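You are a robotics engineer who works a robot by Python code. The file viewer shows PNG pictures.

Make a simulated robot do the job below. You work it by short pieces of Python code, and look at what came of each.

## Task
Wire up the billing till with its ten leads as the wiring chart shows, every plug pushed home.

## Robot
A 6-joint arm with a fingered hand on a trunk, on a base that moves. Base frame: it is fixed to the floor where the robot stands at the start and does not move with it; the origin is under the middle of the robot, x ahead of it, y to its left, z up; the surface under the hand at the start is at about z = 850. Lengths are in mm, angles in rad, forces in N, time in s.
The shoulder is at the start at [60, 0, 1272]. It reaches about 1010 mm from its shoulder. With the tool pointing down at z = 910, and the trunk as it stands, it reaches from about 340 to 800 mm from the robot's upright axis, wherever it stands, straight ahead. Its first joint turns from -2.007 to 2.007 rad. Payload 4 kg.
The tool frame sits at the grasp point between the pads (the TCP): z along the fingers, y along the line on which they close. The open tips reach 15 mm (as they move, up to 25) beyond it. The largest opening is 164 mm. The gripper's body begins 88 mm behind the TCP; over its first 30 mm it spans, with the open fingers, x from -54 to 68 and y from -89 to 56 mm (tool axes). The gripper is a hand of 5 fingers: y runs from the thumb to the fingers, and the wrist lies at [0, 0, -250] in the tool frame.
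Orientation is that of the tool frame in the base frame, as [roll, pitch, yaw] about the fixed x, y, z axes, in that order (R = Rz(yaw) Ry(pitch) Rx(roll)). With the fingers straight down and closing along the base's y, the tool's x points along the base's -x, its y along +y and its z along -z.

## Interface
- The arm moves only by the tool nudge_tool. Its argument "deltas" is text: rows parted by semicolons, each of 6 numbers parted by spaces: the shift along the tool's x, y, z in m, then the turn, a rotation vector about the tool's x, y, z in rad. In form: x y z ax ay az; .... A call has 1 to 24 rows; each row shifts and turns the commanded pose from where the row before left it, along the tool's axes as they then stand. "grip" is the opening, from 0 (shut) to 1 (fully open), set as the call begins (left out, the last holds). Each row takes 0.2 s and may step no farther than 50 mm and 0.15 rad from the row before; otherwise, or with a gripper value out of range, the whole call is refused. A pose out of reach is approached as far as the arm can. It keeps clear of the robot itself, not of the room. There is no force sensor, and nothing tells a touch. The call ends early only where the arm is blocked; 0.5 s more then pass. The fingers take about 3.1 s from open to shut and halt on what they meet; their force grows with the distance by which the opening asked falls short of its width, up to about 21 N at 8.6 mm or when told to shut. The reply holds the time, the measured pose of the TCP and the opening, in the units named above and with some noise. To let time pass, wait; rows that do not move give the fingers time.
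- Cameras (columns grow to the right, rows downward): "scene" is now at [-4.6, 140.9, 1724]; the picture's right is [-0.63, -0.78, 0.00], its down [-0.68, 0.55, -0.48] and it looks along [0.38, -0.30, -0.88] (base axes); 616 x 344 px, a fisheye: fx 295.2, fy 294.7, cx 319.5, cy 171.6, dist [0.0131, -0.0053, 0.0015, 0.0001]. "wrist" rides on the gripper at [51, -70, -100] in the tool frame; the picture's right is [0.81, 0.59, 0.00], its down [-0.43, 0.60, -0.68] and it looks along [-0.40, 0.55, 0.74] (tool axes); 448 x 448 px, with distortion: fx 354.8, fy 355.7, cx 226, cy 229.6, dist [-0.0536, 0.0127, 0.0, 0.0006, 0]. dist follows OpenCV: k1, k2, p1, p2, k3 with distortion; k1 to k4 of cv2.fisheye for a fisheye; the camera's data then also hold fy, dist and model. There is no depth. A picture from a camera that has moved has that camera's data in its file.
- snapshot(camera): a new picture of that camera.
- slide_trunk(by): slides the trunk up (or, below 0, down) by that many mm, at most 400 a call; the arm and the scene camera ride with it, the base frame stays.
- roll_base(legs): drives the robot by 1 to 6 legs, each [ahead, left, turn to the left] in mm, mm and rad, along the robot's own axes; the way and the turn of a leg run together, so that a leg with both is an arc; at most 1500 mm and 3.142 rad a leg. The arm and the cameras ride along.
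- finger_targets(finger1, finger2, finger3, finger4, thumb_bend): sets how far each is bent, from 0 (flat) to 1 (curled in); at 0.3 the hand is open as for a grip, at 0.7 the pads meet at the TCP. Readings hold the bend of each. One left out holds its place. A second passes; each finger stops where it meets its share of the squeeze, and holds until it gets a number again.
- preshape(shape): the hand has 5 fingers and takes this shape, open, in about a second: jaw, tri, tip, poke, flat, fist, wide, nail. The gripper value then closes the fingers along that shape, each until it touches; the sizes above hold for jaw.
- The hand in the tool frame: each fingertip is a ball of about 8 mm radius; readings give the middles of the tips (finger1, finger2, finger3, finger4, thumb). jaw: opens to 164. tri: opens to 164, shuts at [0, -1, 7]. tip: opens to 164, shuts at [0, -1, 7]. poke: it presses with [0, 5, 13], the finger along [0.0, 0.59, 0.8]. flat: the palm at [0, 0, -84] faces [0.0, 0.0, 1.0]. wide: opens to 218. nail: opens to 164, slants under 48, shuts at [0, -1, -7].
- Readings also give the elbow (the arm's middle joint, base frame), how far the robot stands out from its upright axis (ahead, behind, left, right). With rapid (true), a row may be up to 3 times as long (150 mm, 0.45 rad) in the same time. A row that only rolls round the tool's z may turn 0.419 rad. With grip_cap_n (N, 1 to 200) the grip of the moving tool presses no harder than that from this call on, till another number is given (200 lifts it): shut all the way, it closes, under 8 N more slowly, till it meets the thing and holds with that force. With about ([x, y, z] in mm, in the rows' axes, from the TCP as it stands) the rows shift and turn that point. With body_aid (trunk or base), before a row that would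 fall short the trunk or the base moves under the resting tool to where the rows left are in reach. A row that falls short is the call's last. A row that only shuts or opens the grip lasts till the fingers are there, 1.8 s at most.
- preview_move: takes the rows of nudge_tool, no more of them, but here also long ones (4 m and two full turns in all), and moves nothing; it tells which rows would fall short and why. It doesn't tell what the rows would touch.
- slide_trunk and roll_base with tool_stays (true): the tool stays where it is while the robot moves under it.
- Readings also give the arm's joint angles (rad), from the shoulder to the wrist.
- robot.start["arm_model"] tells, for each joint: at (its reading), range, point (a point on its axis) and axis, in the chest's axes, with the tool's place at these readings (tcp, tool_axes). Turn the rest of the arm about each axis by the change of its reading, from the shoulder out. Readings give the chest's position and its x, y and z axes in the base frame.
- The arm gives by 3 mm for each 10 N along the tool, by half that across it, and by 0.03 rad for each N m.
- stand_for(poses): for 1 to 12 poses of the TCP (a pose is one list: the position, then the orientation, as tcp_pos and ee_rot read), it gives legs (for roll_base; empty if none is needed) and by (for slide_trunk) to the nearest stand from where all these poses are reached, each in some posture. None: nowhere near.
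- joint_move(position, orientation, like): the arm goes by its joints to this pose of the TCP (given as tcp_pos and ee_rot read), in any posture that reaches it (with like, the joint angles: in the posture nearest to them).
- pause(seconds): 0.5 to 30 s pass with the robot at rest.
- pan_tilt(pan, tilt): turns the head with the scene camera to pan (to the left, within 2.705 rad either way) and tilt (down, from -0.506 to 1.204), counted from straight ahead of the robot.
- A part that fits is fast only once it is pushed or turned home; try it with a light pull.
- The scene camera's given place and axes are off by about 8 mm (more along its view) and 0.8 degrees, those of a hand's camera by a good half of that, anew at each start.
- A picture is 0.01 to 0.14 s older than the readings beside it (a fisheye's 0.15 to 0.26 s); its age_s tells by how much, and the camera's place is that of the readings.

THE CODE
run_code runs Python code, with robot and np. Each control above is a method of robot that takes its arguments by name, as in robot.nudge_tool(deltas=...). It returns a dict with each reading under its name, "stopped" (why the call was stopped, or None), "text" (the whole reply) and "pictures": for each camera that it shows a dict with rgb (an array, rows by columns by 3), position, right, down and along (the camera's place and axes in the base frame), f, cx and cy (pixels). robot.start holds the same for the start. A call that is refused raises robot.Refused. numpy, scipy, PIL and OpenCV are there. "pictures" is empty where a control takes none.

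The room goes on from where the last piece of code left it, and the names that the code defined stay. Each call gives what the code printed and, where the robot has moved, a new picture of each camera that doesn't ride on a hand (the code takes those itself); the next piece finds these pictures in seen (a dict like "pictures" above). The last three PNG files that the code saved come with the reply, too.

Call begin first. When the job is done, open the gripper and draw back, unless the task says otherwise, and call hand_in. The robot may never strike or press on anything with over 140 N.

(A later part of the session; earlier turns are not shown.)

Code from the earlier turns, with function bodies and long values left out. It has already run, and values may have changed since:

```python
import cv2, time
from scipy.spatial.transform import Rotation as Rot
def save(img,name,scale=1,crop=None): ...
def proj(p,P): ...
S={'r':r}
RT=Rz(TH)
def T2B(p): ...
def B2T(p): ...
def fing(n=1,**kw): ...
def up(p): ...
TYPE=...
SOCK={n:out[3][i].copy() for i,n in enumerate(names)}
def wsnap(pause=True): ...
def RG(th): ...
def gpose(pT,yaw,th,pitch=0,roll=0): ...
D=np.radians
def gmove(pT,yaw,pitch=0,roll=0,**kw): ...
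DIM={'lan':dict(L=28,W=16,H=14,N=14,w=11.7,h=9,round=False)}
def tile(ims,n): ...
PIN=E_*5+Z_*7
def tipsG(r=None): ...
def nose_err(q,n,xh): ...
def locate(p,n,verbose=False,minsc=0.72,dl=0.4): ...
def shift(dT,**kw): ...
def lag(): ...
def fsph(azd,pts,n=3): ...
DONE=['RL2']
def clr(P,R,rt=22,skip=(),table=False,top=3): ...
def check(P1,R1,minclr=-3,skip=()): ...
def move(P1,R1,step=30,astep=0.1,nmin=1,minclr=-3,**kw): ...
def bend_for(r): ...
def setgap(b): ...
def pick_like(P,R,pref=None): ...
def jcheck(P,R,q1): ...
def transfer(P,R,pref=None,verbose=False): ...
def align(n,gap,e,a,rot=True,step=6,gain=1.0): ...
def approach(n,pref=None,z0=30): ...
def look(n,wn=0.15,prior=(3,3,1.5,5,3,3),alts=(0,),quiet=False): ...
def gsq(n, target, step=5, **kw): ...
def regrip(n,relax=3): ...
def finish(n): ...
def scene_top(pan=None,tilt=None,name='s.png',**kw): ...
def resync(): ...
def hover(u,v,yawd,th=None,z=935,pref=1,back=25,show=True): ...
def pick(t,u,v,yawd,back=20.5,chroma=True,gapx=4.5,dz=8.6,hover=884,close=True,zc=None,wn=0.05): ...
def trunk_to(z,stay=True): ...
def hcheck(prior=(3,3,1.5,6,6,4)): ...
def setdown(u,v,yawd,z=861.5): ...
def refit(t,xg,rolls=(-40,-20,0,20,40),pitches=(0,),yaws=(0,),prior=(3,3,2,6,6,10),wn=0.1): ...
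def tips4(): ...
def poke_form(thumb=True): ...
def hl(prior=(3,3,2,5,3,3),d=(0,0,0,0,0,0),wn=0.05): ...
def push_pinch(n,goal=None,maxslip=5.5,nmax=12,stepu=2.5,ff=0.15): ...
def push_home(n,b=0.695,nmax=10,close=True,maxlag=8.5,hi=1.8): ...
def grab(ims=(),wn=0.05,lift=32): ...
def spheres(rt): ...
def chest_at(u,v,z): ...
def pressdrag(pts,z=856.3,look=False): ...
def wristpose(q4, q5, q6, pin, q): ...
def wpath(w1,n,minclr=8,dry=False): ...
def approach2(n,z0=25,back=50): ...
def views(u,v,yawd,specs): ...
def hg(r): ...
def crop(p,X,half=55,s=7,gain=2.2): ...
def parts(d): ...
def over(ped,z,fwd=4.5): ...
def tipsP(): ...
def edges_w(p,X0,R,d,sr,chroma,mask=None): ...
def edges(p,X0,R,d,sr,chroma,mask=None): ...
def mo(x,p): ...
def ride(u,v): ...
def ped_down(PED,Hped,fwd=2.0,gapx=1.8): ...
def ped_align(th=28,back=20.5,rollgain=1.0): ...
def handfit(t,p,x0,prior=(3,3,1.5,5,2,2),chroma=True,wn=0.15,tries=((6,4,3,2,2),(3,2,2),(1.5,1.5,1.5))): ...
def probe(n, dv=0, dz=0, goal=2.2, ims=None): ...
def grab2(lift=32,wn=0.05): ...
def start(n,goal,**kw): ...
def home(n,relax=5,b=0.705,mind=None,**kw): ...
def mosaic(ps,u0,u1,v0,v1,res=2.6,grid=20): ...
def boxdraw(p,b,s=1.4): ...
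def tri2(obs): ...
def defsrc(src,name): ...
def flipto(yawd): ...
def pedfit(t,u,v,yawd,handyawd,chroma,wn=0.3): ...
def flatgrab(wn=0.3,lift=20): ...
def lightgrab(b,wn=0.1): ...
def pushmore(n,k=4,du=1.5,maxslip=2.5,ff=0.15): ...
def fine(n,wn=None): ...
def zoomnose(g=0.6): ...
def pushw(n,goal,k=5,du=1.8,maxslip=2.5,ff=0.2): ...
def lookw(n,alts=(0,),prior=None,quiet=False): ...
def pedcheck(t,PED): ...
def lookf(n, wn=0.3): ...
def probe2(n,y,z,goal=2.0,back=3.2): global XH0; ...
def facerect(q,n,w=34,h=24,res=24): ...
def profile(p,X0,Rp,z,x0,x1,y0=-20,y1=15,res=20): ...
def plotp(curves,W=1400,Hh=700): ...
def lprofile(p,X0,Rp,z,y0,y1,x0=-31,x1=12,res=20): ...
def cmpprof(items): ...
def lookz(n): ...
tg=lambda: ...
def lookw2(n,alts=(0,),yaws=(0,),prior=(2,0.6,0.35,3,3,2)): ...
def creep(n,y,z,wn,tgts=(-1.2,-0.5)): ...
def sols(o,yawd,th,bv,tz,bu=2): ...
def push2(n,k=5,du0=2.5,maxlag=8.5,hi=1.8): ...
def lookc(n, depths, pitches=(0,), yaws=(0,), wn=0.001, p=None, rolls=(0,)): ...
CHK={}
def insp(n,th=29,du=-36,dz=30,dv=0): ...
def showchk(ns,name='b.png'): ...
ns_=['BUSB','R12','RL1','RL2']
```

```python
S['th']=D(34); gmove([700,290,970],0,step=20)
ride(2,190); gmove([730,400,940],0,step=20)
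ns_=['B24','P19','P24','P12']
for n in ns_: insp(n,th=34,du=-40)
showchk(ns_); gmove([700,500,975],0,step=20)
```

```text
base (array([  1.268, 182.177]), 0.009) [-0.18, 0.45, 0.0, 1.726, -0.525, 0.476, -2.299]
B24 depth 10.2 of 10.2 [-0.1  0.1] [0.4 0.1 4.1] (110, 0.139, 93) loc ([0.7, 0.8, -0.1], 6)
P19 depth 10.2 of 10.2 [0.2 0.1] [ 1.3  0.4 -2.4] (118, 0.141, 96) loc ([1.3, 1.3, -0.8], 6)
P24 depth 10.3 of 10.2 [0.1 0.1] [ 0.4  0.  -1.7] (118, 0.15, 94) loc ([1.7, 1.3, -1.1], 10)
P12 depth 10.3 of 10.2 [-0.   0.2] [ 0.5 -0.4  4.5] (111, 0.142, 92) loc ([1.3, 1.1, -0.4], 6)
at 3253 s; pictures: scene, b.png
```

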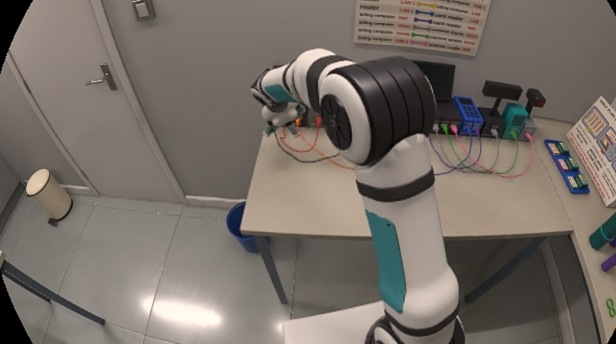

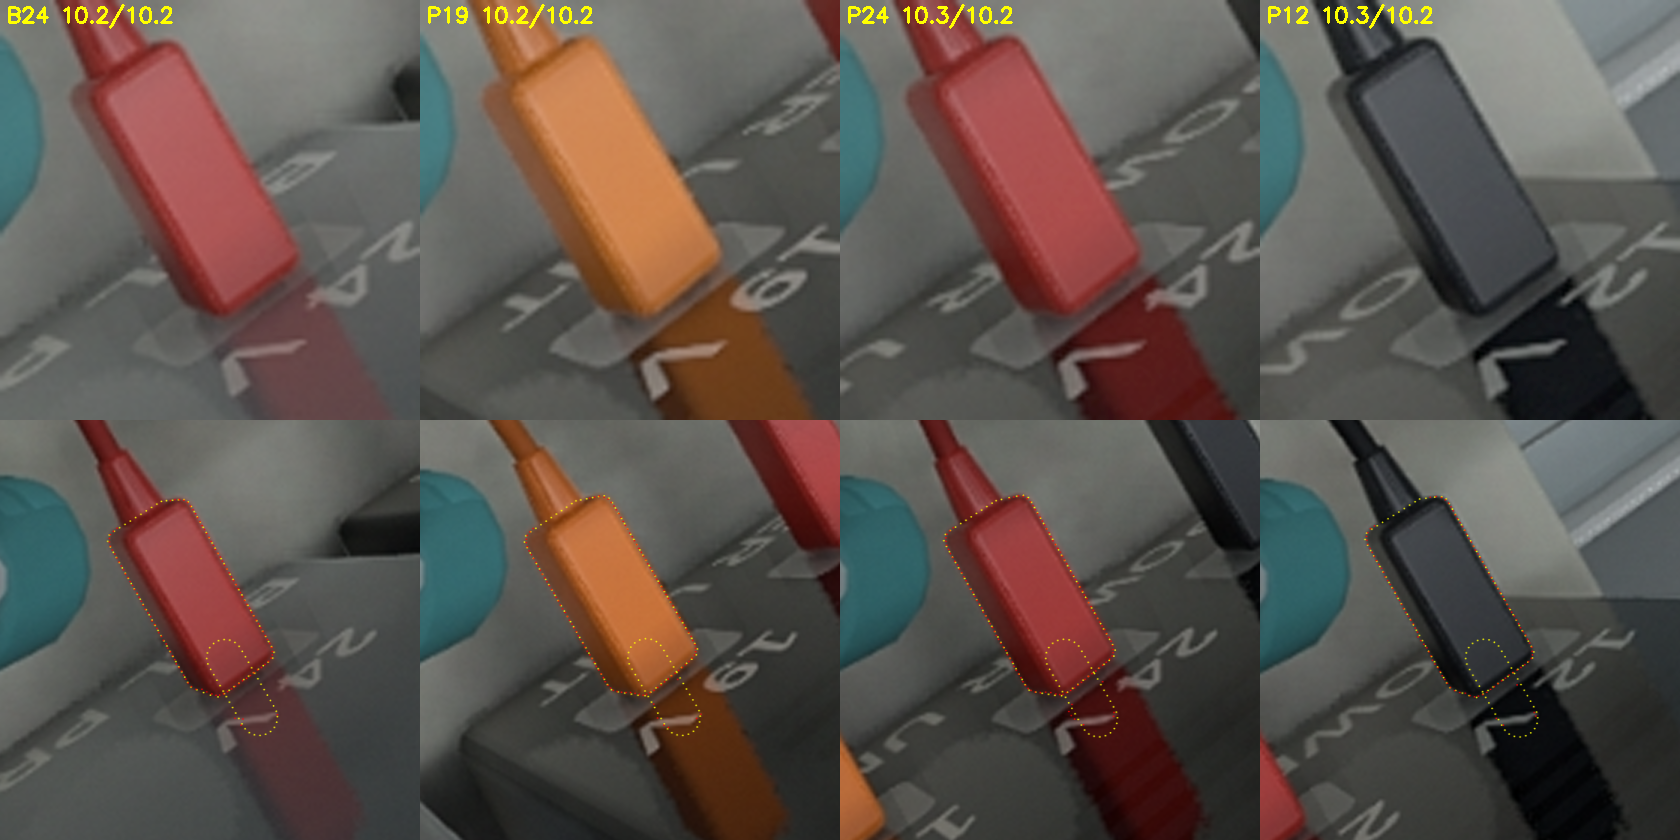

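```python
S['th']=D(29); gmove([680,450,985],0,step=20)
ride(2,-170); gmove([730,132,945],0,step=20)
ns_=['C19','CLAN','CU1','CPAY']
for n in ns_: insp(n,th=30)
showchk(ns_)
ns_=['CVID']
for n in ns_: insp(n,th=30)
showchk(ns_,'c.png'); print(S['r']['joint angles'])
```

```text
base (array([  -1.007, -161.778]), -0.006) [-0.213, 0.424, 0.0, 1.686, -0.386, 0.602, -2.405]
C19 depth 10.4 of 10.2 [0.1 0.2] [ 0.2 -0.4  7.4] (111, 0.156, 88) loc ([1.1, 0.5, -0.8], 4)
CLAN depth 12.7 of 13.0 [0.1 0.4] [-1.1 -1.6  0.9] (152, 0.139, 100) loc ([0.5, 1.1, -0.9], 6)
CU1 depth 8.9 of 8.9 [-0.   0.1] [ 0.6 -0.8  0. ] (134, 0.267, 67) loc ([0.8, 0.5, -1.2], 7)
CPAY depth 6.8 of 6.6 [0.  0.1] [ 0.3 -0.7  0. ] (125, 0.155, 90) loc ([0.8, 0.6, -1.1], 6)
CVID depth 8.4 of 9.1 [0.1 0.3] [ 1.6 -3.9  0. ] (121, 0.269, 67) loc ([-0.0, 1.8, -0.6], 6)
[0.03, 0.606, 0.0, 1.567, -0.241, 0.469, -2.733]
at 3266 s; pictures: scene, b.png, c.png
```

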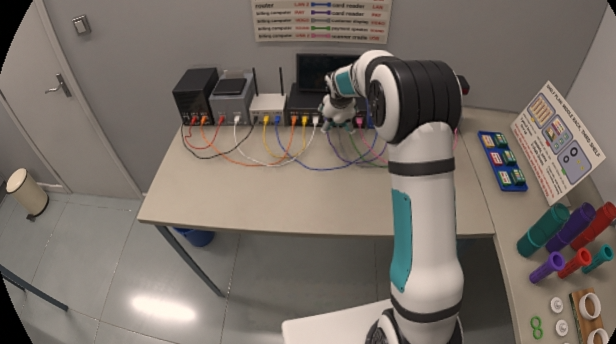

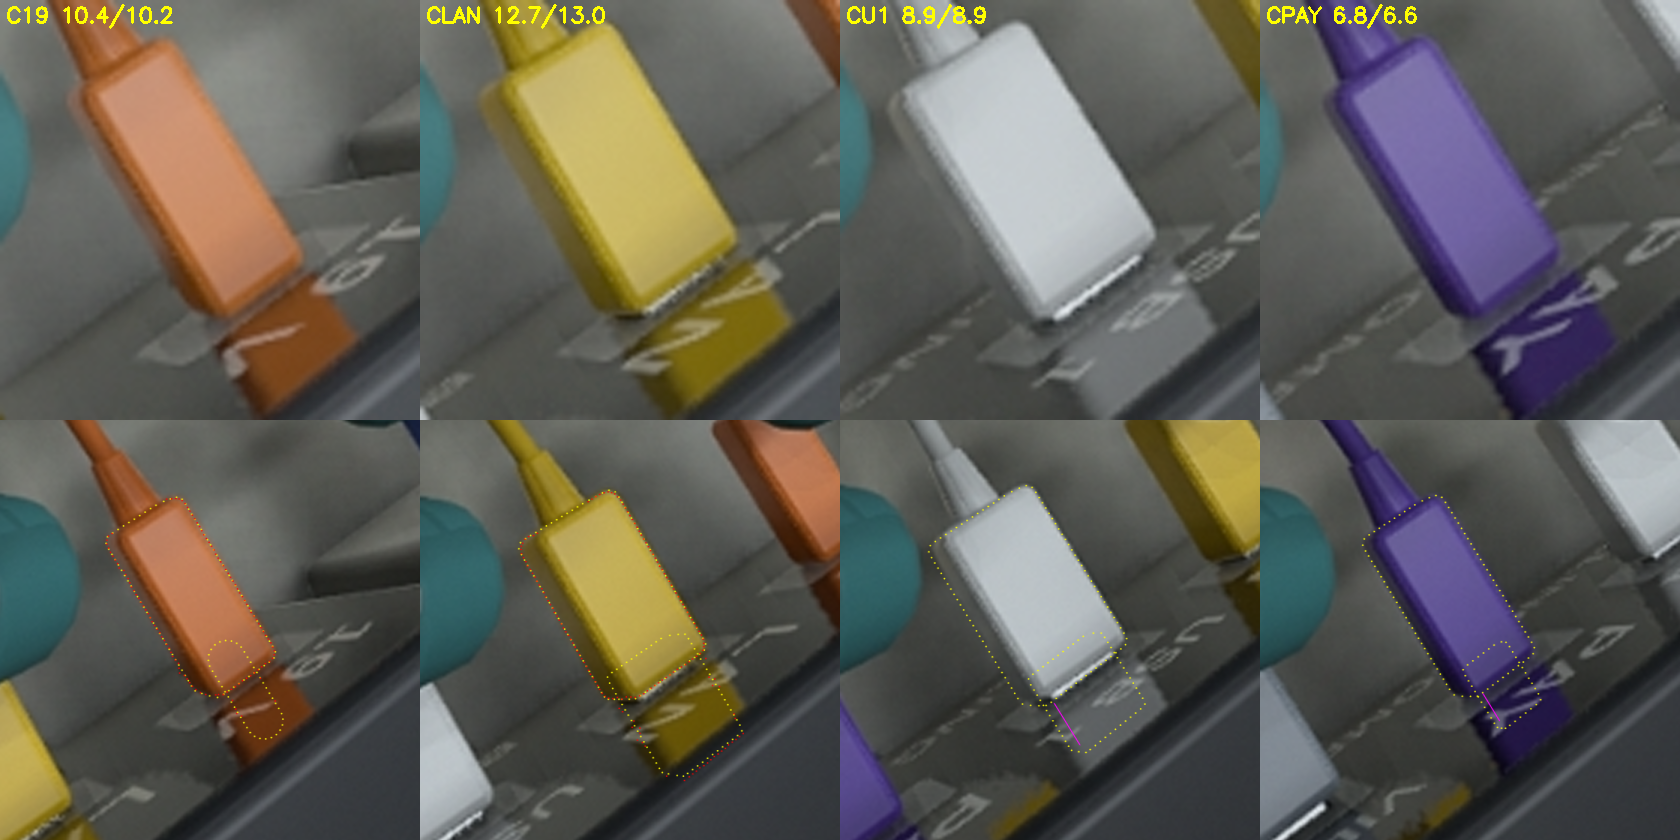

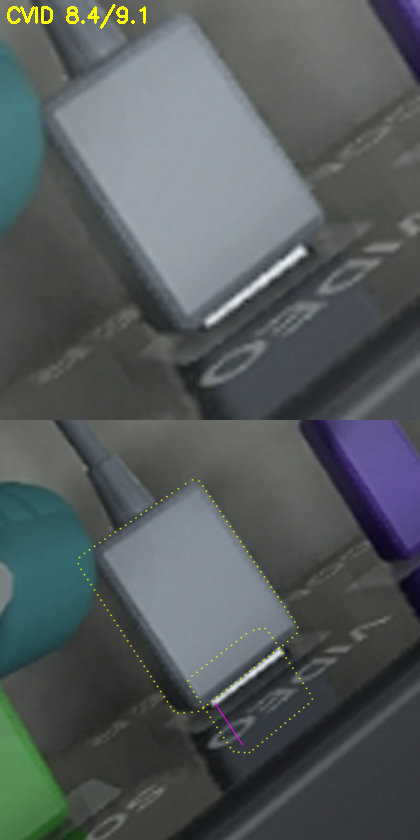

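```python
def behind(n,chroma,th=30,b=0.665):
    t=TYPE[n]; d=DIM[t]; S['t']=t; S['chroma']=chroma; S['th']=D(th); S['sroll']=CHK[n]['a'][2] if d['round'] else 0; S['depth']=CHK[n]['e'][0]
    tg=SOCK[n]+[-d['L']-11,0,-0.5]
    print('clr',clr(*gpose(tg,0,S['th']),17,skip=(n,)))
    gmove(tg+[0,0,30],0,step=12,minclr=3); setgap(b); gmove(tg+[0,0,13],0,step=6,minclr=-2); e,a=lookw(n)
    gsq(n,tg,minclr=-4,step=4); e,a=lookw(n); err=tg-B2T(S['q']['P']+S['q']['R']@PIN); print('err',err.round(1))
    if np.abs(err[1:]).max()>0.7: shift(err*[0.5,1,1],step=2,minclr=-4); e,a=lookw(n)
    save(np.hstack([cv2.resize(up(S['p']),(700,700),interpolation=cv2.INTER_CUBIC),S['im']]),'a.png',0.8)
behind('CVID',False)
```

```text
clr [(3.0, 'f1', 'CSNDc'), (3.3, 'f4', 'CPAYc'), (6.0, 'f1', 'CSND')]
hand [ 37.9  -0.3 -11.9   0.8  -6.1  -0.1] (0.246, 76) loc ([0.5, 1.8, -1.2], 6, 0.14) NOSE [ 9.3 -0.1  0.8] [ 0.7 -5.8  0. ] lag [-1.  -0.1  0.6] tips [-0.2  0.2 -0.4] 31.3
hand [39.3 -0.4 -0.   0.9 -5.6 -0.1] (0.258, 90) loc ([0.6, 1.1, 0.0], 6, 0.14) NOSE [ 9.2 -0.   0.6] [ 0.7 -5.8  0. ] lag [-0.7 -0.5  0.5] tips [-0.2  0.2 -0.4] 31.3
err [ 0.4 -0.4 -0.1]
at 3272 s; pictures: scene, a.png
```

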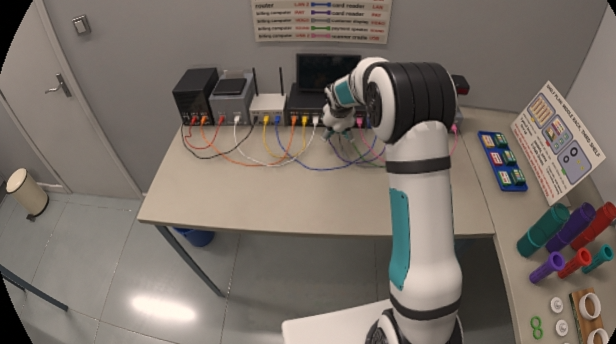

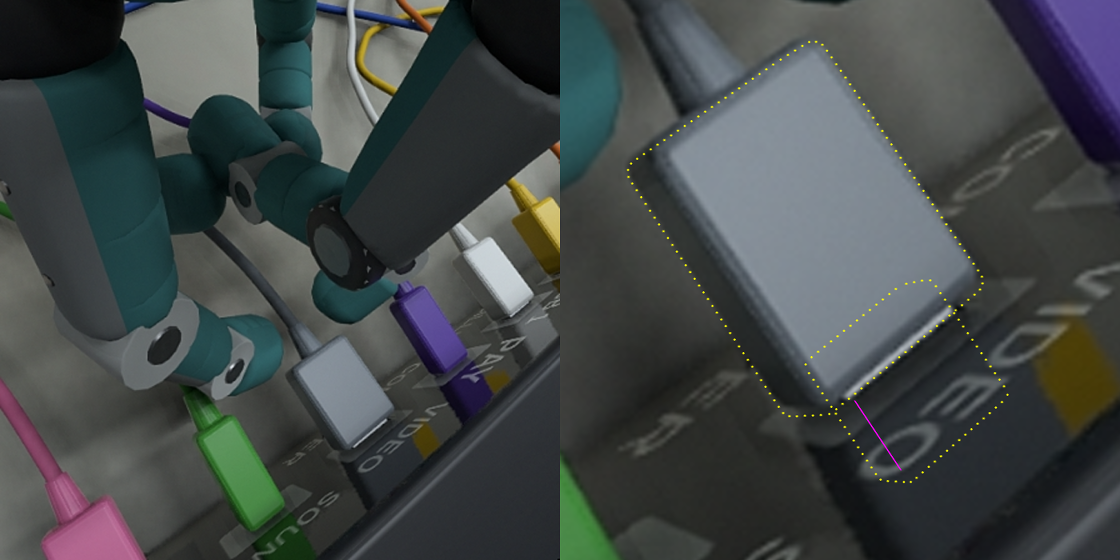

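```python
def pinS(n): return (B2T(S['q']['P']+S['q']['R']@PIN)-SOCK[n])
def tipS(n): return (B2T(S['q']['P']+S['q']['R']@PIN+(S['q']['R']@RG(S['th']).T)@tipsG().mean(0))-SOCK[n]).round(1)
shift([0,-0.3,-2.8],step=2,minclr=-4); fing(2,finger1=0.70,finger4=0.70); e,a=lookw('CVID'); S['lag0']=lag()[0]; print('tips',tipS('CVID')); ims=[S['im']]
for d in ([1.0,0,2.0],[1.5,0,2.0],[2.0,0,1.5]):
    shift(d,step=2,minclr=-4); e,a=lookw('CVID'); print('tips',tipS('CVID')); ims.append(S['im'])
save(np.hstack([cv2.resize(i,(420,420),interpolation=cv2.INTER_AREA) for i in ims]),'b.png')
```

```text
hand [39.8 -0.8  2.7  0.2 -5.5  0. ] (0.235, 91) loc ([0.1, 0.3, -0.7], 7, 0.16) NOSE [9.2 0.  0.5] [-0.  -5.6 -0. ] lag [-0.  -1.4  0.4] tips [-1.9 -0.5 -1. ] 16.3
tips [-41.6   0.4  -4.2]
hand [39.6 -0.4  0.7 -0.  -5.3 -0. ] (0.235, 103) loc ([0.1, 1.0, -1.0], 6, 0.14) NOSE [ 9.3 -0.1  0.6] [-0.2 -5.3 -0. ] lag [ 0.6 -0.9  0.2] tips [-1.2 -0.9 -1.4] 15.6
tips [-40.6  -0.4  -2.3]
hand [38.7  0.  -0.4 -0.1 -1.2 -0. ] (0.249, 98) loc ([0.5, 1.6, -1.2], 5, 0.05) NOSE [ 8.9  0.2 -0. ] [-0.3 -1.2 -0. ] lag [ 1.6 -0.8  1.1] tips [-2.2  0.9 -1.1] 14.9
tips [-41.1   1.3  -0.9]
Traceback (most recent call last):
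  File "code436", line 5, in <module>
    shift(d,step=2,minclr=-4); e,a=lookw('CVID'); print('tips',tipS('CVID')); ims.append(S['im'])
    ~~~~~^^^^^^^^^^^^^^^^^^^^
  File "code50", line 36, in shift
    P,R=S['cmd']; return move(P+T2B(dT),R,**kw)
                         ~~~~^^^^^^^^^^^^^^^^^^
  File "code66", line 10, in move
    P1=np.array(P1,float); check(P1,R1,minclr,S.get('skip',()))
                           ~~~~~^^^^^^^^^^^^^^^^^^^^^^^^^^^^^^^
  File "code66", line 8, in check
    c=clr(Pt,Rt,rt,skip,top=1)[0]; assert c[0]>minclr,('clearance',t,c)
                                          ^^^^^^^^^^^
AssertionError: ('clearance', np.float64(1.0), (-4.8, 'f4', 'CVIDc'))
at 3278 s; pictures: scene
```

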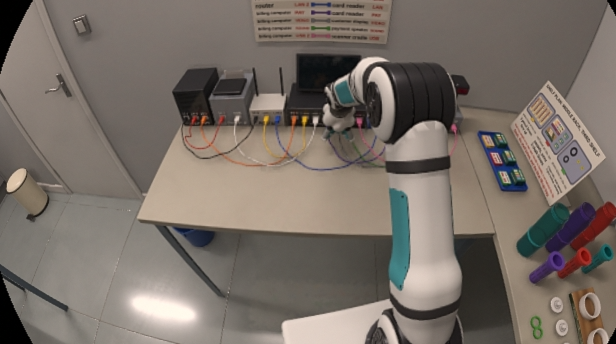

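```python
S['skip']=('CVID',)
def press(n,k=7,maxlag=5.0,du=2.0,zt=0.3):
    ims=[]; e,a=S['e'],S['a']
    for i in range(k):
        tp=tipS(n); dz=np.clip(0.35+(zt-tp[2])*0.5,-0.8,1.2); dv=np.clip(-(tp[1]-0.3)*0.3,-0.5,0.5)
        shift([du,dv,dz],step=2,minclr=-4); e,a=lookw(n); print('   tips',tipS(n)); ims.append(S['im'])
        if lag()[0][0]-S['lag0'][0]>maxlag or S['st'][2]<35 or S['xh'][0]<DIM[TYPE[n]]['L']-4: break
    save(tile([cv2.resize(i,(420,420),interpolation=cv2.INTER_AREA) for i in ims[-8:]],4),'b.png')
press('CVID',k=6,maxlag=5)
```

```text
hand [37.6  0.8 -1.1  0.9 -1.2 -0. ] (0.221, 108) loc ([-0.3, 1.3, -0.5], 5, 0.05) NOSE [ 9.   0.3 -0.1] [ 0.6 -1.  -0. ] lag [ 2.5 -0.3  1.3] tips [-2.5  1.  -1.3] 14.6
   tips [-40.2   0.6  -0.4]
hand [36.4  0.6 -1.5  0.5 -0.9 -0. ] (0.214, 110) loc ([-0.3, 0.7, -1.0], 5, 0.06) NOSE [ 9.6  0.3 -0.2] [ 0.2 -0.7 -0. ] lag [ 2.6 -0.7  1.6] tips [-3.8  1.3 -1.4] 16.1
   tips [-39.7   1.1   0. ]
hand [34.3 -0.2 -2.   0.4 -1.5 -0. ] (0.201, 88) loc ([0.8, 1.4, -0.9], 5, 0.08) NOSE [ 9.7  0.3 -0.1] [ 0.2 -1.3 -0. ] lag [ 2.5 -1.6  1.5] tips [-1.   0.  -0.5] 17.6
   tips [-34.7   0.5   1.3]
hand [31.4  0.2 -3.   0.4 -1.9 -0. ] (0.195, 89) loc ([0.9, 0.7, 0.2], 6, 0.09) NOSE [9.6 0.2 0. ] [ 0.1 -1.9 -0. ] lag [ 1.7 -1.3  0.6] tips [-3.2  0.6 -1.9] 16.9
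   tips [-34.1   0.8   0.8]
hand [31.  -0.2 -2.3  0.5 -2.3 -0. ] (0.213, 85) loc ([0.1, 1.1, -0.1], 6, 0.09) NOSE [9.6 0.2 0. ] [ 0.3 -2.  -0. ] lag [ 3.3 -1.7  1.2] tips [-3.5  0.1 -2.2] 18.0
   tips [-34.    0.6  -0.1]
hand [29.2  1.2 -3.4  0.3 -2.4 -0. ] (0.21, 82) loc ([0.0, 0.2, -0.5], 6, 0.1) NOSE [9.6 0.2 0. ] [ 0.  -2.1 -0. ] lag [ 3.5 -0.5  0.7] tips [-5.   1.5 -3.2] 16.9
   tips [-33.8   0.7   0. ]
at 3286 s; pictures: scene, b.png
```

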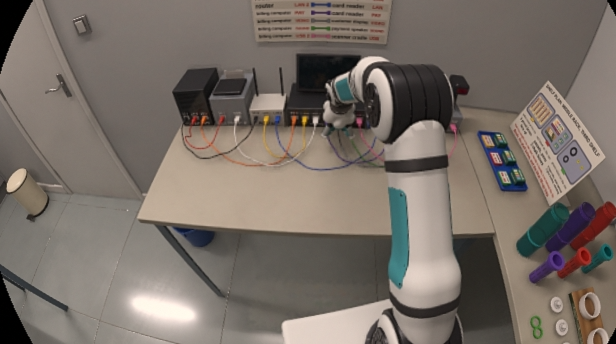

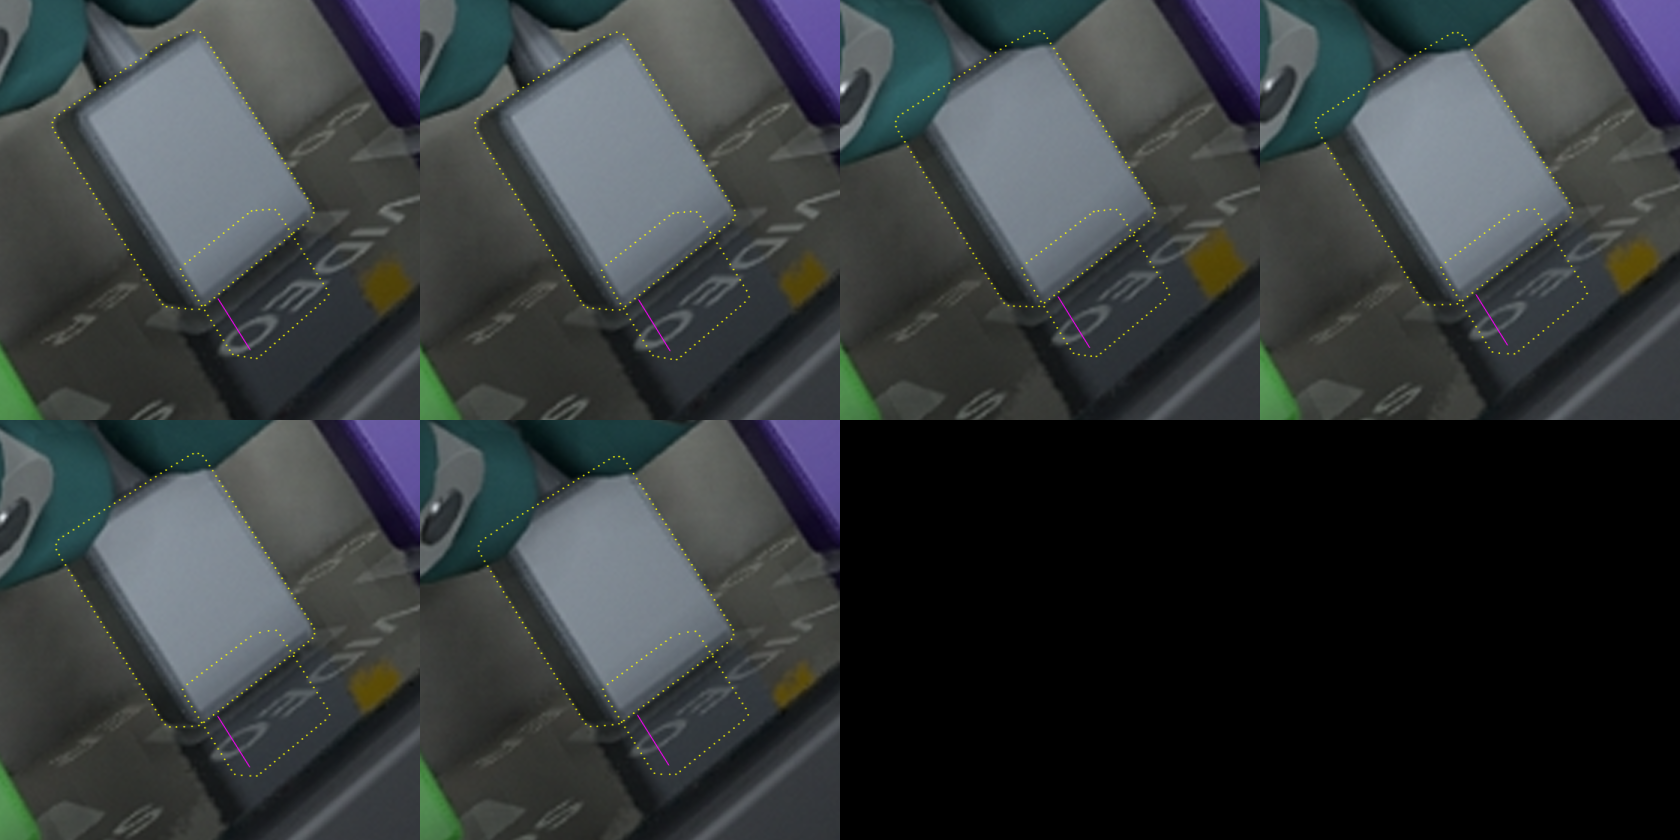

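```python
def letgo(n):
    shift([-4,0,-0.3],step=2,minclr=-8); setgap(0.662); shift([-5,0,5],step=4,minclr=-8); shift([-2,0,25],step=10,minclr=-8); S['skip']=(); setgap(0.6)
letgo('CVID'); insp('CVID',th=30); insp('CPAY',th=30); showchk(['CVID','CPAY'])
```

```text
CVID depth 8.0 of 9.1 [0.2 0.1] [ 1.7 -0.6 -0. ] (112, 0.174, 86) loc ([0.5, 1.4, -0.9], 6)
CPAY depth 6.7 of 6.6 [0.  0.1] [ 0.5 -0.2  0. ] (124, 0.149, 91) loc ([0.5, 0.9, -0.2], 6)
at 3297 s; pictures: scene, b.png
```

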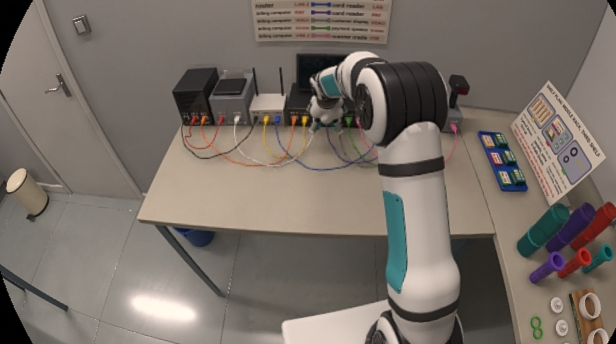

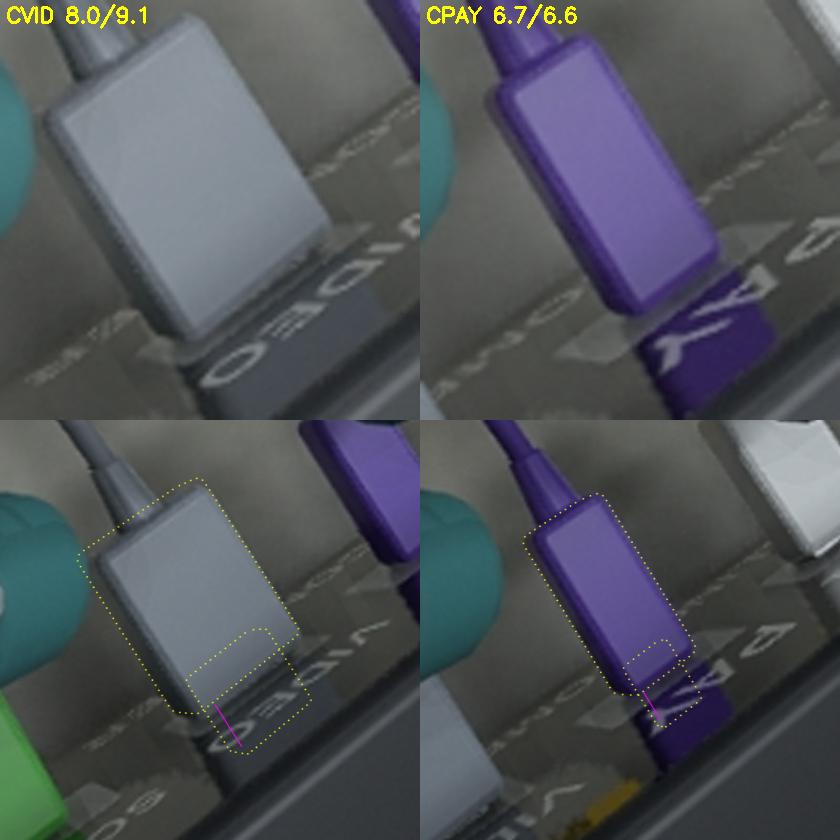

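```python
S['skip']=('CU1',)
behind('CU1',False)
```

```text
clr [(3.2, 'f1', 'CPAYc'), (3.5, 'f4', 'CLANc'), (5.8, 'f4', 'CLAN')]
hand [ 37.4  -1.  -12.5   0.9  -1.5  -0. ] (0.235, 68) loc ([1.7, 0.8, -0.7], 6, 0.16) NOSE [ 9.   0.4 -0.7] [ 0.7 -1.6  0. ] lag [-1.4 -1.4  1. ] tips [-0.1  0.6  0.2] 31.5
hand [39.3  0.6 -0.5  0.1 -2.8  0.1] (0.259, 88) loc ([0.3, 1.7, -1.5], 6, 0.14) NOSE [ 9.1  0.5 -0.7] [ 0.4 -2.4  0. ] lag [-1.  -1.   0.9] tips [-0.1  0.6  0.2] 31.5
err [ 0.4  0.4 -0.2]
at 3303 s; pictures: scene, a.png
```

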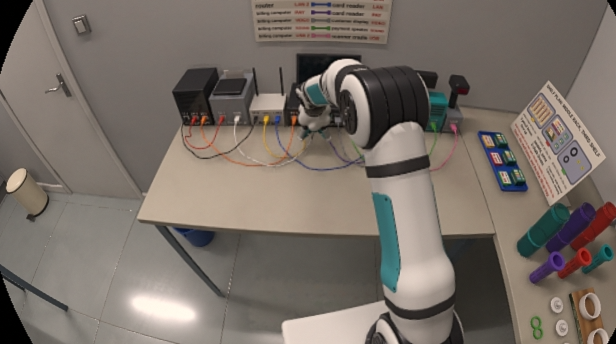

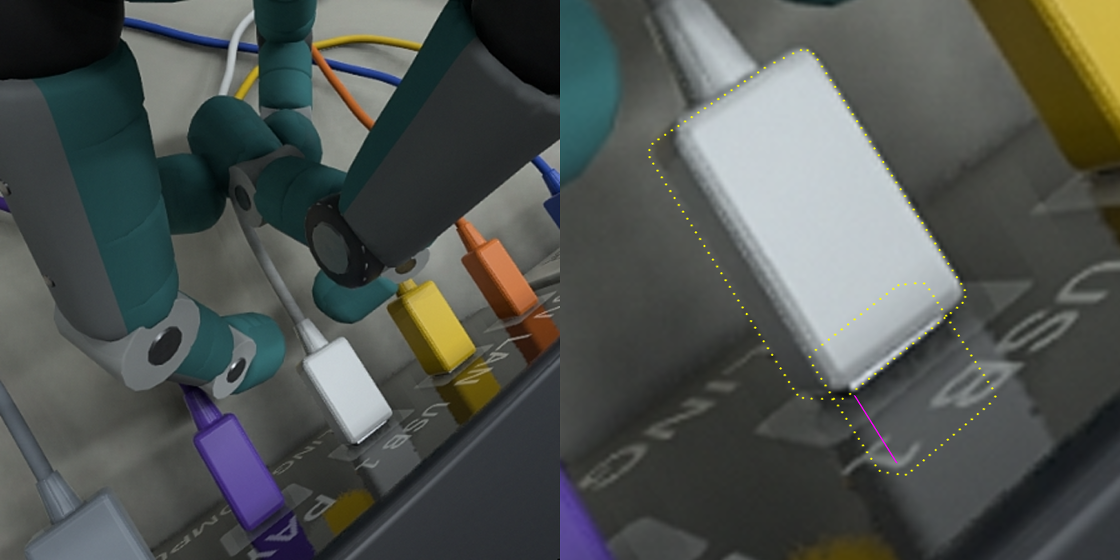

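```python
n='CU1'
shift([0,0.3,-1.5],step=2,minclr=-4); fing(2,finger1=0.695,finger4=0.695); e,a=lookw(n); S['lag0']=lag()[0]; print('tips',tipS(n))
shift([1,0,1.8],step=2,minclr=-4); e,a=lookw(n); print('tips',tipS(n))
press(n,k=7,maxlag=4.3,zt=0.5)
```

```text
hand [39.2  0.3  0.9  1.9 -4.2  0.1] (0.253, 75) loc ([0.4, 1.2, -1.3], 6, 0.15) NOSE [ 9.2  0.7 -0.8] [ 2.2 -3.7  0. ] lag [-1.1 -0.9  1. ] tips [-1.5 -0.8 -1.5] 19.3
tips [-40.5  -1.1  -3.4]
hand [38.9  0.4 -0.9  2.1 -3.7  0.2] (0.265, 77) loc ([0.9, 0.7, 0.1], 7, 0.15) NOSE [ 9.1  0.7 -0.9] [ 2.3 -3.2  0. ] lag [-0.4 -0.9  1. ] tips [-1.5 -0.8 -1.5] 19.3
tips [-40.2  -1.1  -1.6]
hand [37.   0.1 -2.2  1.8 -3.7  0.1] (0.248, 77) loc ([0.1, 1.7, -1.1], 5, 0.04) NOSE [ 9.4  0.8 -1.1] [ 2.1 -3.3  0. ] lag [-0.6 -0.9  1.2] tips [-1.5 -0.8 -1.5] 19.3
   tips [-38.   -0.6  -0.6]
hand [35.7  0.1 -3.8  0.5 -6.2  0.1] (0.219, 84) loc ([0.7, 0.7, -1.0], 5, 0.05) NOSE [ 9.7  0.9 -1.3] [ 0.8 -5.8  0. ] lag [-0.2 -0.9  1.1] tips [-1.5 -0.8 -1.5] 19.3
   tips [-36.4  -0.4   0.4]
hand [34.  -0.2 -4.6 -0.2 -4.3  0.1] (0.214, 77) loc ([0.9, 0.7, -1.3], 5, 0.07) NOSE [ 9.6  0.8 -1.6] [ 0.1 -3.8  0. ] lag [ 0.1 -1.   0.6] tips [-1.9 -0.2 -1.3] 17.5
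   tips [-35.2   0.6   1.4]
hand [33.3 -0.4 -4.1  0.9 -5.2  0.1] (0.221, 72) loc ([0.4, 0.8, -0.8], 4, 0.06) NOSE [ 9.6  0.9 -1.4] [ 1.2 -4.6  0. ] lag [ 1.5 -1.2  0.9] tips [-2.3 -0.4 -0.5] 16.4
   tips [-34.9   0.5   1.8]
hand [33.4  0.1 -3.2  0.2 -5.   0.1] (0.22, 65) loc ([0.3, 1.5, -2.0], 4, 0.06) NOSE [ 9.6  0.9 -1.4] [ 0.5 -4.3  0. ] lag [ 3.6 -0.9  1.3] tips [-1.9  1.  -0.3] 18.7
   tips [-34.6   1.5   1.3]
at 3313 s; pictures: scene, b.png
```

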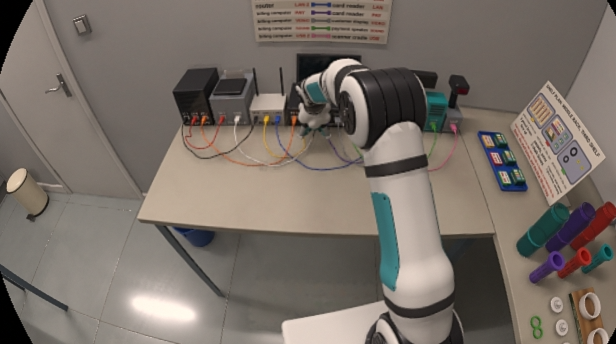

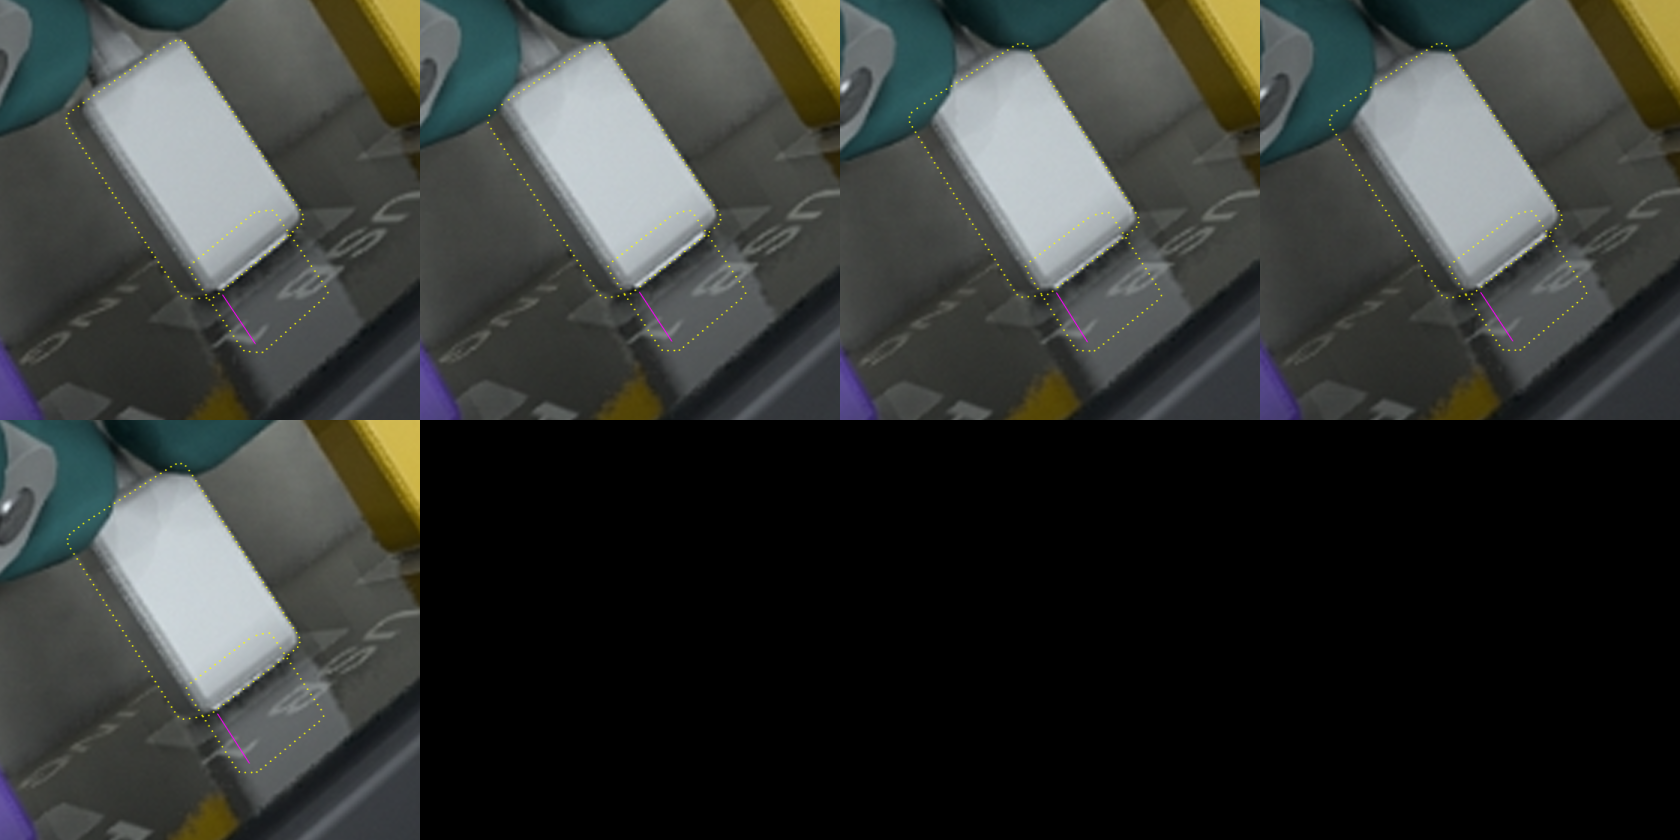

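```python
ims=[]
for i in range(3):
    shift([0.5,-0.2,1.3],step=2,minclr=-4); e,a=lookw(n); print('   tips',tipS(n)); ims.append(S['im'])
    if a[1]>-0.5: break
save(np.hstack([cv2.resize(i,(500,500),interpolation=cv2.INTER_AREA) for i in ims]),'b.png')
```

```text
hand [33.  -0.1 -3.8 -0.1 -3.9  0.1] (0.141, 80) loc ([0.6, 0.5, -0.8], 5, 0.08) NOSE [ 9.4  0.7 -1.2] [ 0.2 -3.   0. ] lag [ 3.9 -1.1  1.6] tips [-1.9  1.  -0.3] 18.7
   tips [-34.4   1.5   2.4]
hand [31.8  0.2 -5.6 -0.2 -2.9  0.1] (0.123, 95) loc ([0.3, 1.6, -1.1], 5, 0.09) NOSE [ 9.7  0.8 -1.7] [ 0.2 -2.2  0. ] lag [ 2.8 -1.2  1.6] tips [-3.5 -0.6 -0.8] 18.6
   tips [-34.5  -0.2   3.2]
hand [32.2  0.4 -6.3 -0.5 -2.4  0.1] (0.16, 85) loc ([0.2, 0.9, -1.7], 5, 0.06) NOSE [ 9.8  0.8 -1.8] [-0.1 -1.6  0. ] lag [ 3.7 -1.2  2.2] tips [-2.7  0.6 -1.4] 17.1
   tips [-34.    0.9   3.3]
at 3316 s; pictures: scene, b.png
```

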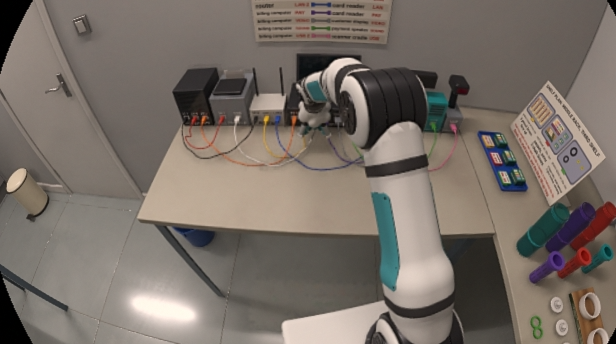

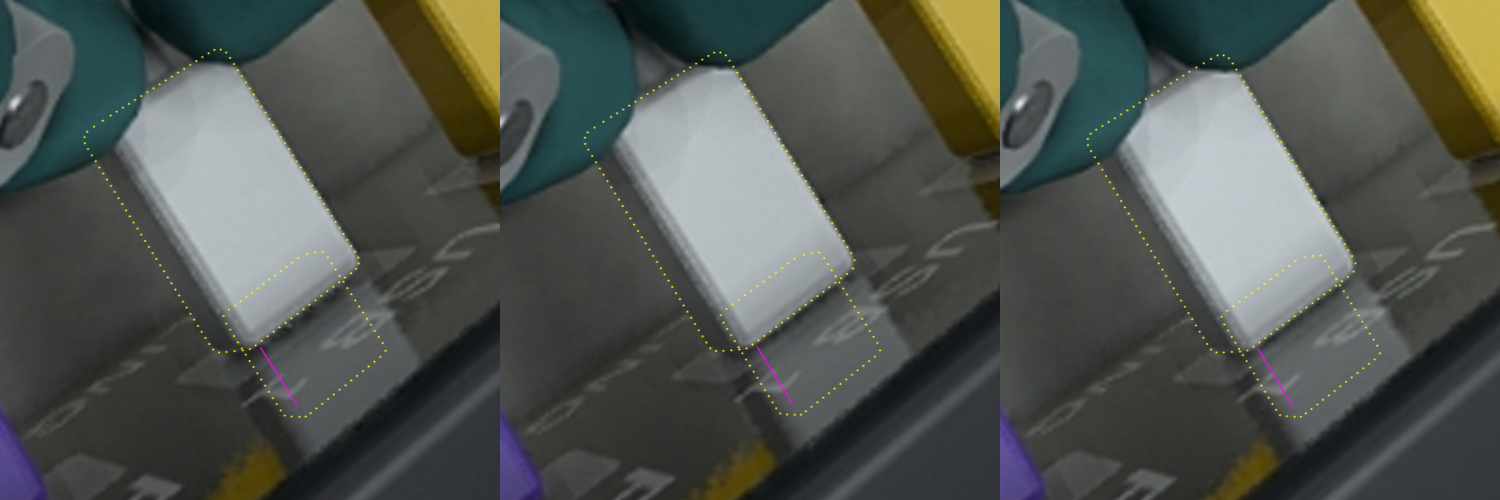

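```python
letgo('CU1'); insp('CU1',th=30); insp('CLAN',th=30); showchk(['CU1','CLAN'])
S['skip']=('CLAN',); behind('CLAN',True)
```

```text
CU1 depth 9.4 of 8.9 [-0.1  0.1] [-0.4 -1.5  0. ] (124, 0.205, 71) loc ([1.0, 1.1, -1.5], 7)
CLAN depth 12.7 of 13.0 [0.1 0.5] [-1.1 -1.8  0.8] (143, 0.136, 102) loc ([0.9, 0.9, -1.1], 6)
clr [(3.0, 'f1', 'CU1c'), (3.4, 'f4', 'C19c'), (5.2, 'f1', 'CU1')]
hand [ 36.6   0.5 -12.   -1.1  -1.9   0.9] (0.123, 111) loc ([0.6, 1.3, -1.2], 5, 0.06) NOSE [12.8  0.2  0.2] [-1.2 -2.   0.8] lag [-1.6 -0.1  0.9] tips [-0.1  0.4 -0.1] 30.9
hand [38.6 -0.7 -0.2 -1.6 -2.5  1.2] (0.143, 123) loc ([1.5, 1.0, -1.1], 5, 0.08) NOSE [12.8  0.2  0.1] [-1.2 -2.   1. ] lag [-1.3 -1.1  0.1] tips [-0.1  0.4 -0.1] 30.9
err [ 0.3 -1.  -0.7]
hand [38.8  0.2  1.1 -1.6 -2.6  1.2] (0.149, 123) loc ([1.2, 1.2, -0.9], 5, 0.07) NOSE [12.8  0.2  0.1] [-1.3 -2.   1. ] lag [-1.  -1.2  0.7] tips [-0.1  0.4 -0.1] 30.9
at 3333 s; pictures: scene, b.png, a.png
```

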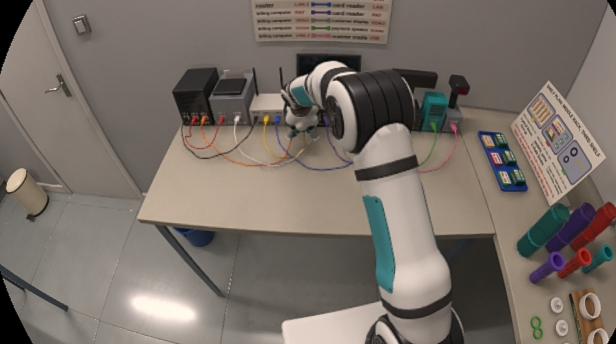

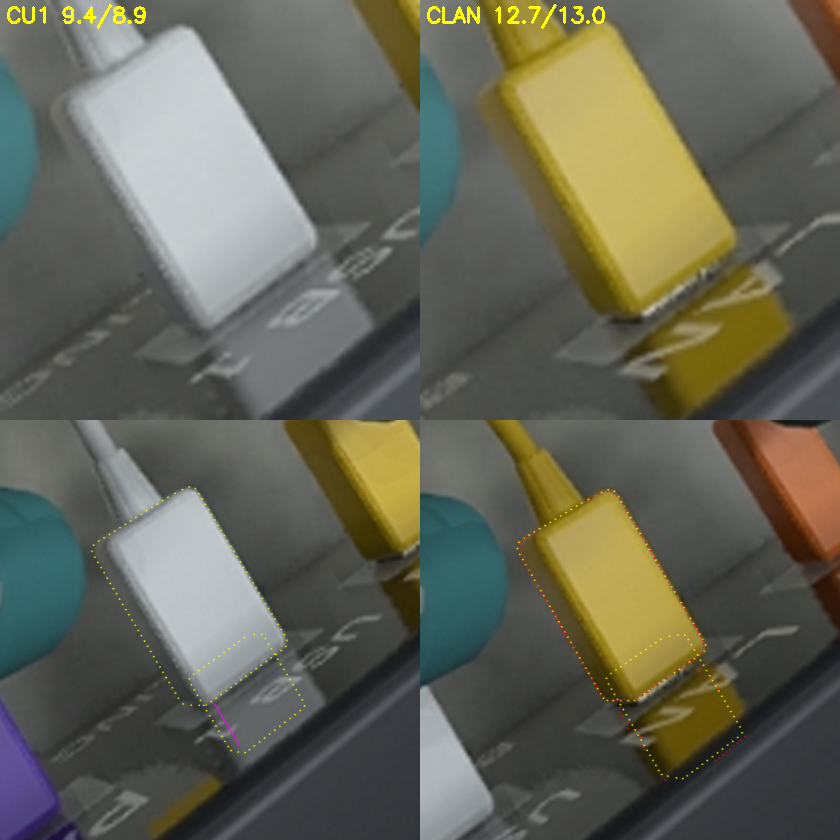

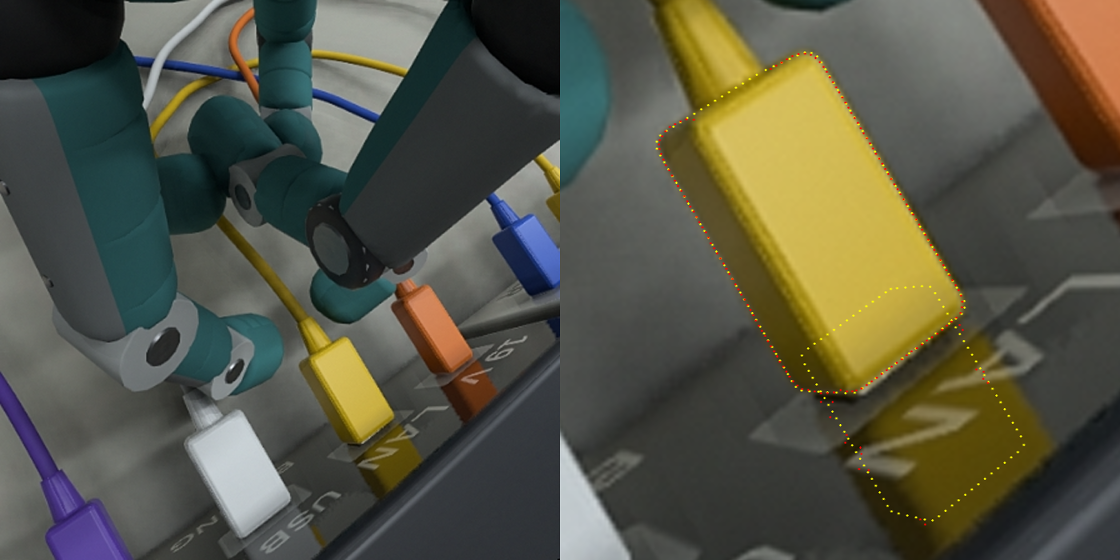

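```python
n='CLAN'
shift([0,0.3,-1.3],step=2,minclr=-4); fing(2,finger1=0.697,finger4=0.697); e,a=lookw(n); S['lag0']=lag()[0]; print('tips',tipS(n))
shift([1,0,1.2],step=2,minclr=-4); e,a=lookw(n); print('tips',tipS(n))
press(n,k=7,maxlag=4.0,zt=-0.3)
ims=[]
for i in range(3):
    if S['a'][1]>-0.4: break
    shift([0.4,-0.2,1.1],step=2,minclr=-4); e,a=lookw(n); print('   tips',tipS(n)); ims.append(S['im'])
save(S['im'],'c.png',0.7)
```

```text
hand [39.  -0.9  2.  -1.  -2.2  0.9] (0.146, 124) loc ([1.0, 0.8, -1.0], 5, 0.08) NOSE [12.9  0.3 -0. ] [-0.6 -1.8  0.7] lag [-0.7 -2.   0.5] tips [-1.9 -0.3 -0.9] 20.7
tips [-41.1   0.8  -3.1]
hand [37.4 -1.1  1.1 -1.1 -2.6  0.9] (0.136, 127) loc ([1.6, 1.6, -0.3], 5, 0.04) NOSE [12.8  0.2  0.1] [-0.8 -2.1  0.6] lag [-1.3 -2.2  0.7] tips [-2.3 -0.3 -1.1] 20.8
tips [-39.9   1.   -2.2]
hand [35.8 -0.6 -0.6  0.4 -1.8  0.7] (0.133, 121) loc ([0.2, 1.4, -1.9], 5, 0.08) NOSE [12.8  0.5 -0.3] [ 0.7 -1.3  0.5] lag [-1.  -1.8  0.4] tips [-2.  -0.7 -0.1] 18.7
   tips [-37.9   0.    0.2]
hand [33.3 -0.3 -1.   2.  -1.8  0.7] (0.134, 106) loc ([0.6, 1.7, 0.1], 5, 0.09) NOSE [12.8  0.5 -0.1] [ 2.4 -1.4  0.6] lag [-1.5 -1.  -0. ] tips [-2.2 -0.3 -0.8] 19.0
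   tips [-35.6  -0.3   0.1]
hand [34.1  0.3  0.3 -2.2  0.1  0.4] (0.118, 105) loc ([0.5, 1.5, -1.0], 5, 0.07) NOSE [13.1  0.2 -0.3] [-1.9  0.5  0.5] lag [ 1.1 -1.   1.2] tips [0.4 1.9 1.2] 21.0
   tips [-33.6   2.1   0.9]
hand [31.8  0.5  1.9 -0.3  1.4  0.9] (0.128, 104) loc ([0.4, 1.0, -0.8], 6, 0.11) NOSE [13.4  0.6 -0.9] [-0.   1.9  1. ] lag [ 0.5 -1.2  2.9] tips [-1.5  1.4  0.9] 20.9
   tips [-32.9   1.3  -1.2]
hand [30.9  0.7  0.9 -0.2  1.2  0.5] (0.121, 101) loc ([1.4, 0.4, -1.3], 6, 0.12) NOSE [13.4  0.5 -0.8] [0.2 1.6 0.6] lag [ 1.7 -1.2  2.7] tips [-2.6  0.6 -0.5] 19.5
   tips [-33.2   0.1  -1.6]
hand [29.3 -0.5  0.2  1.8  0.7 -0. ] (0.116, 98) loc ([1.6, 1.0, -1.0], 5, 0.14) NOSE [13.2  0.5 -0.4] [2.1 1.3 0.1] lag [ 2.2 -2.   2.5] tips [-3.  -1.1 -1.6] 21.4
   tips [-32.1  -0.7  -1.5]
hand [28.3  0.7 -0.7  0.3  1.4  0.5] (0.126, 98) loc ([0.5, 1.0, -1.1], 5, 0.12) NOSE [13.3  0.5 -0.7] [0.5 2.1 0.5] lag [ 3.1 -0.8  2.7] tips [-3.6  0.7 -2. ] 19.7
   tips [-31.6   0.2  -1.1]
at 3346 s; pictures: scene, b.png, c.png
```

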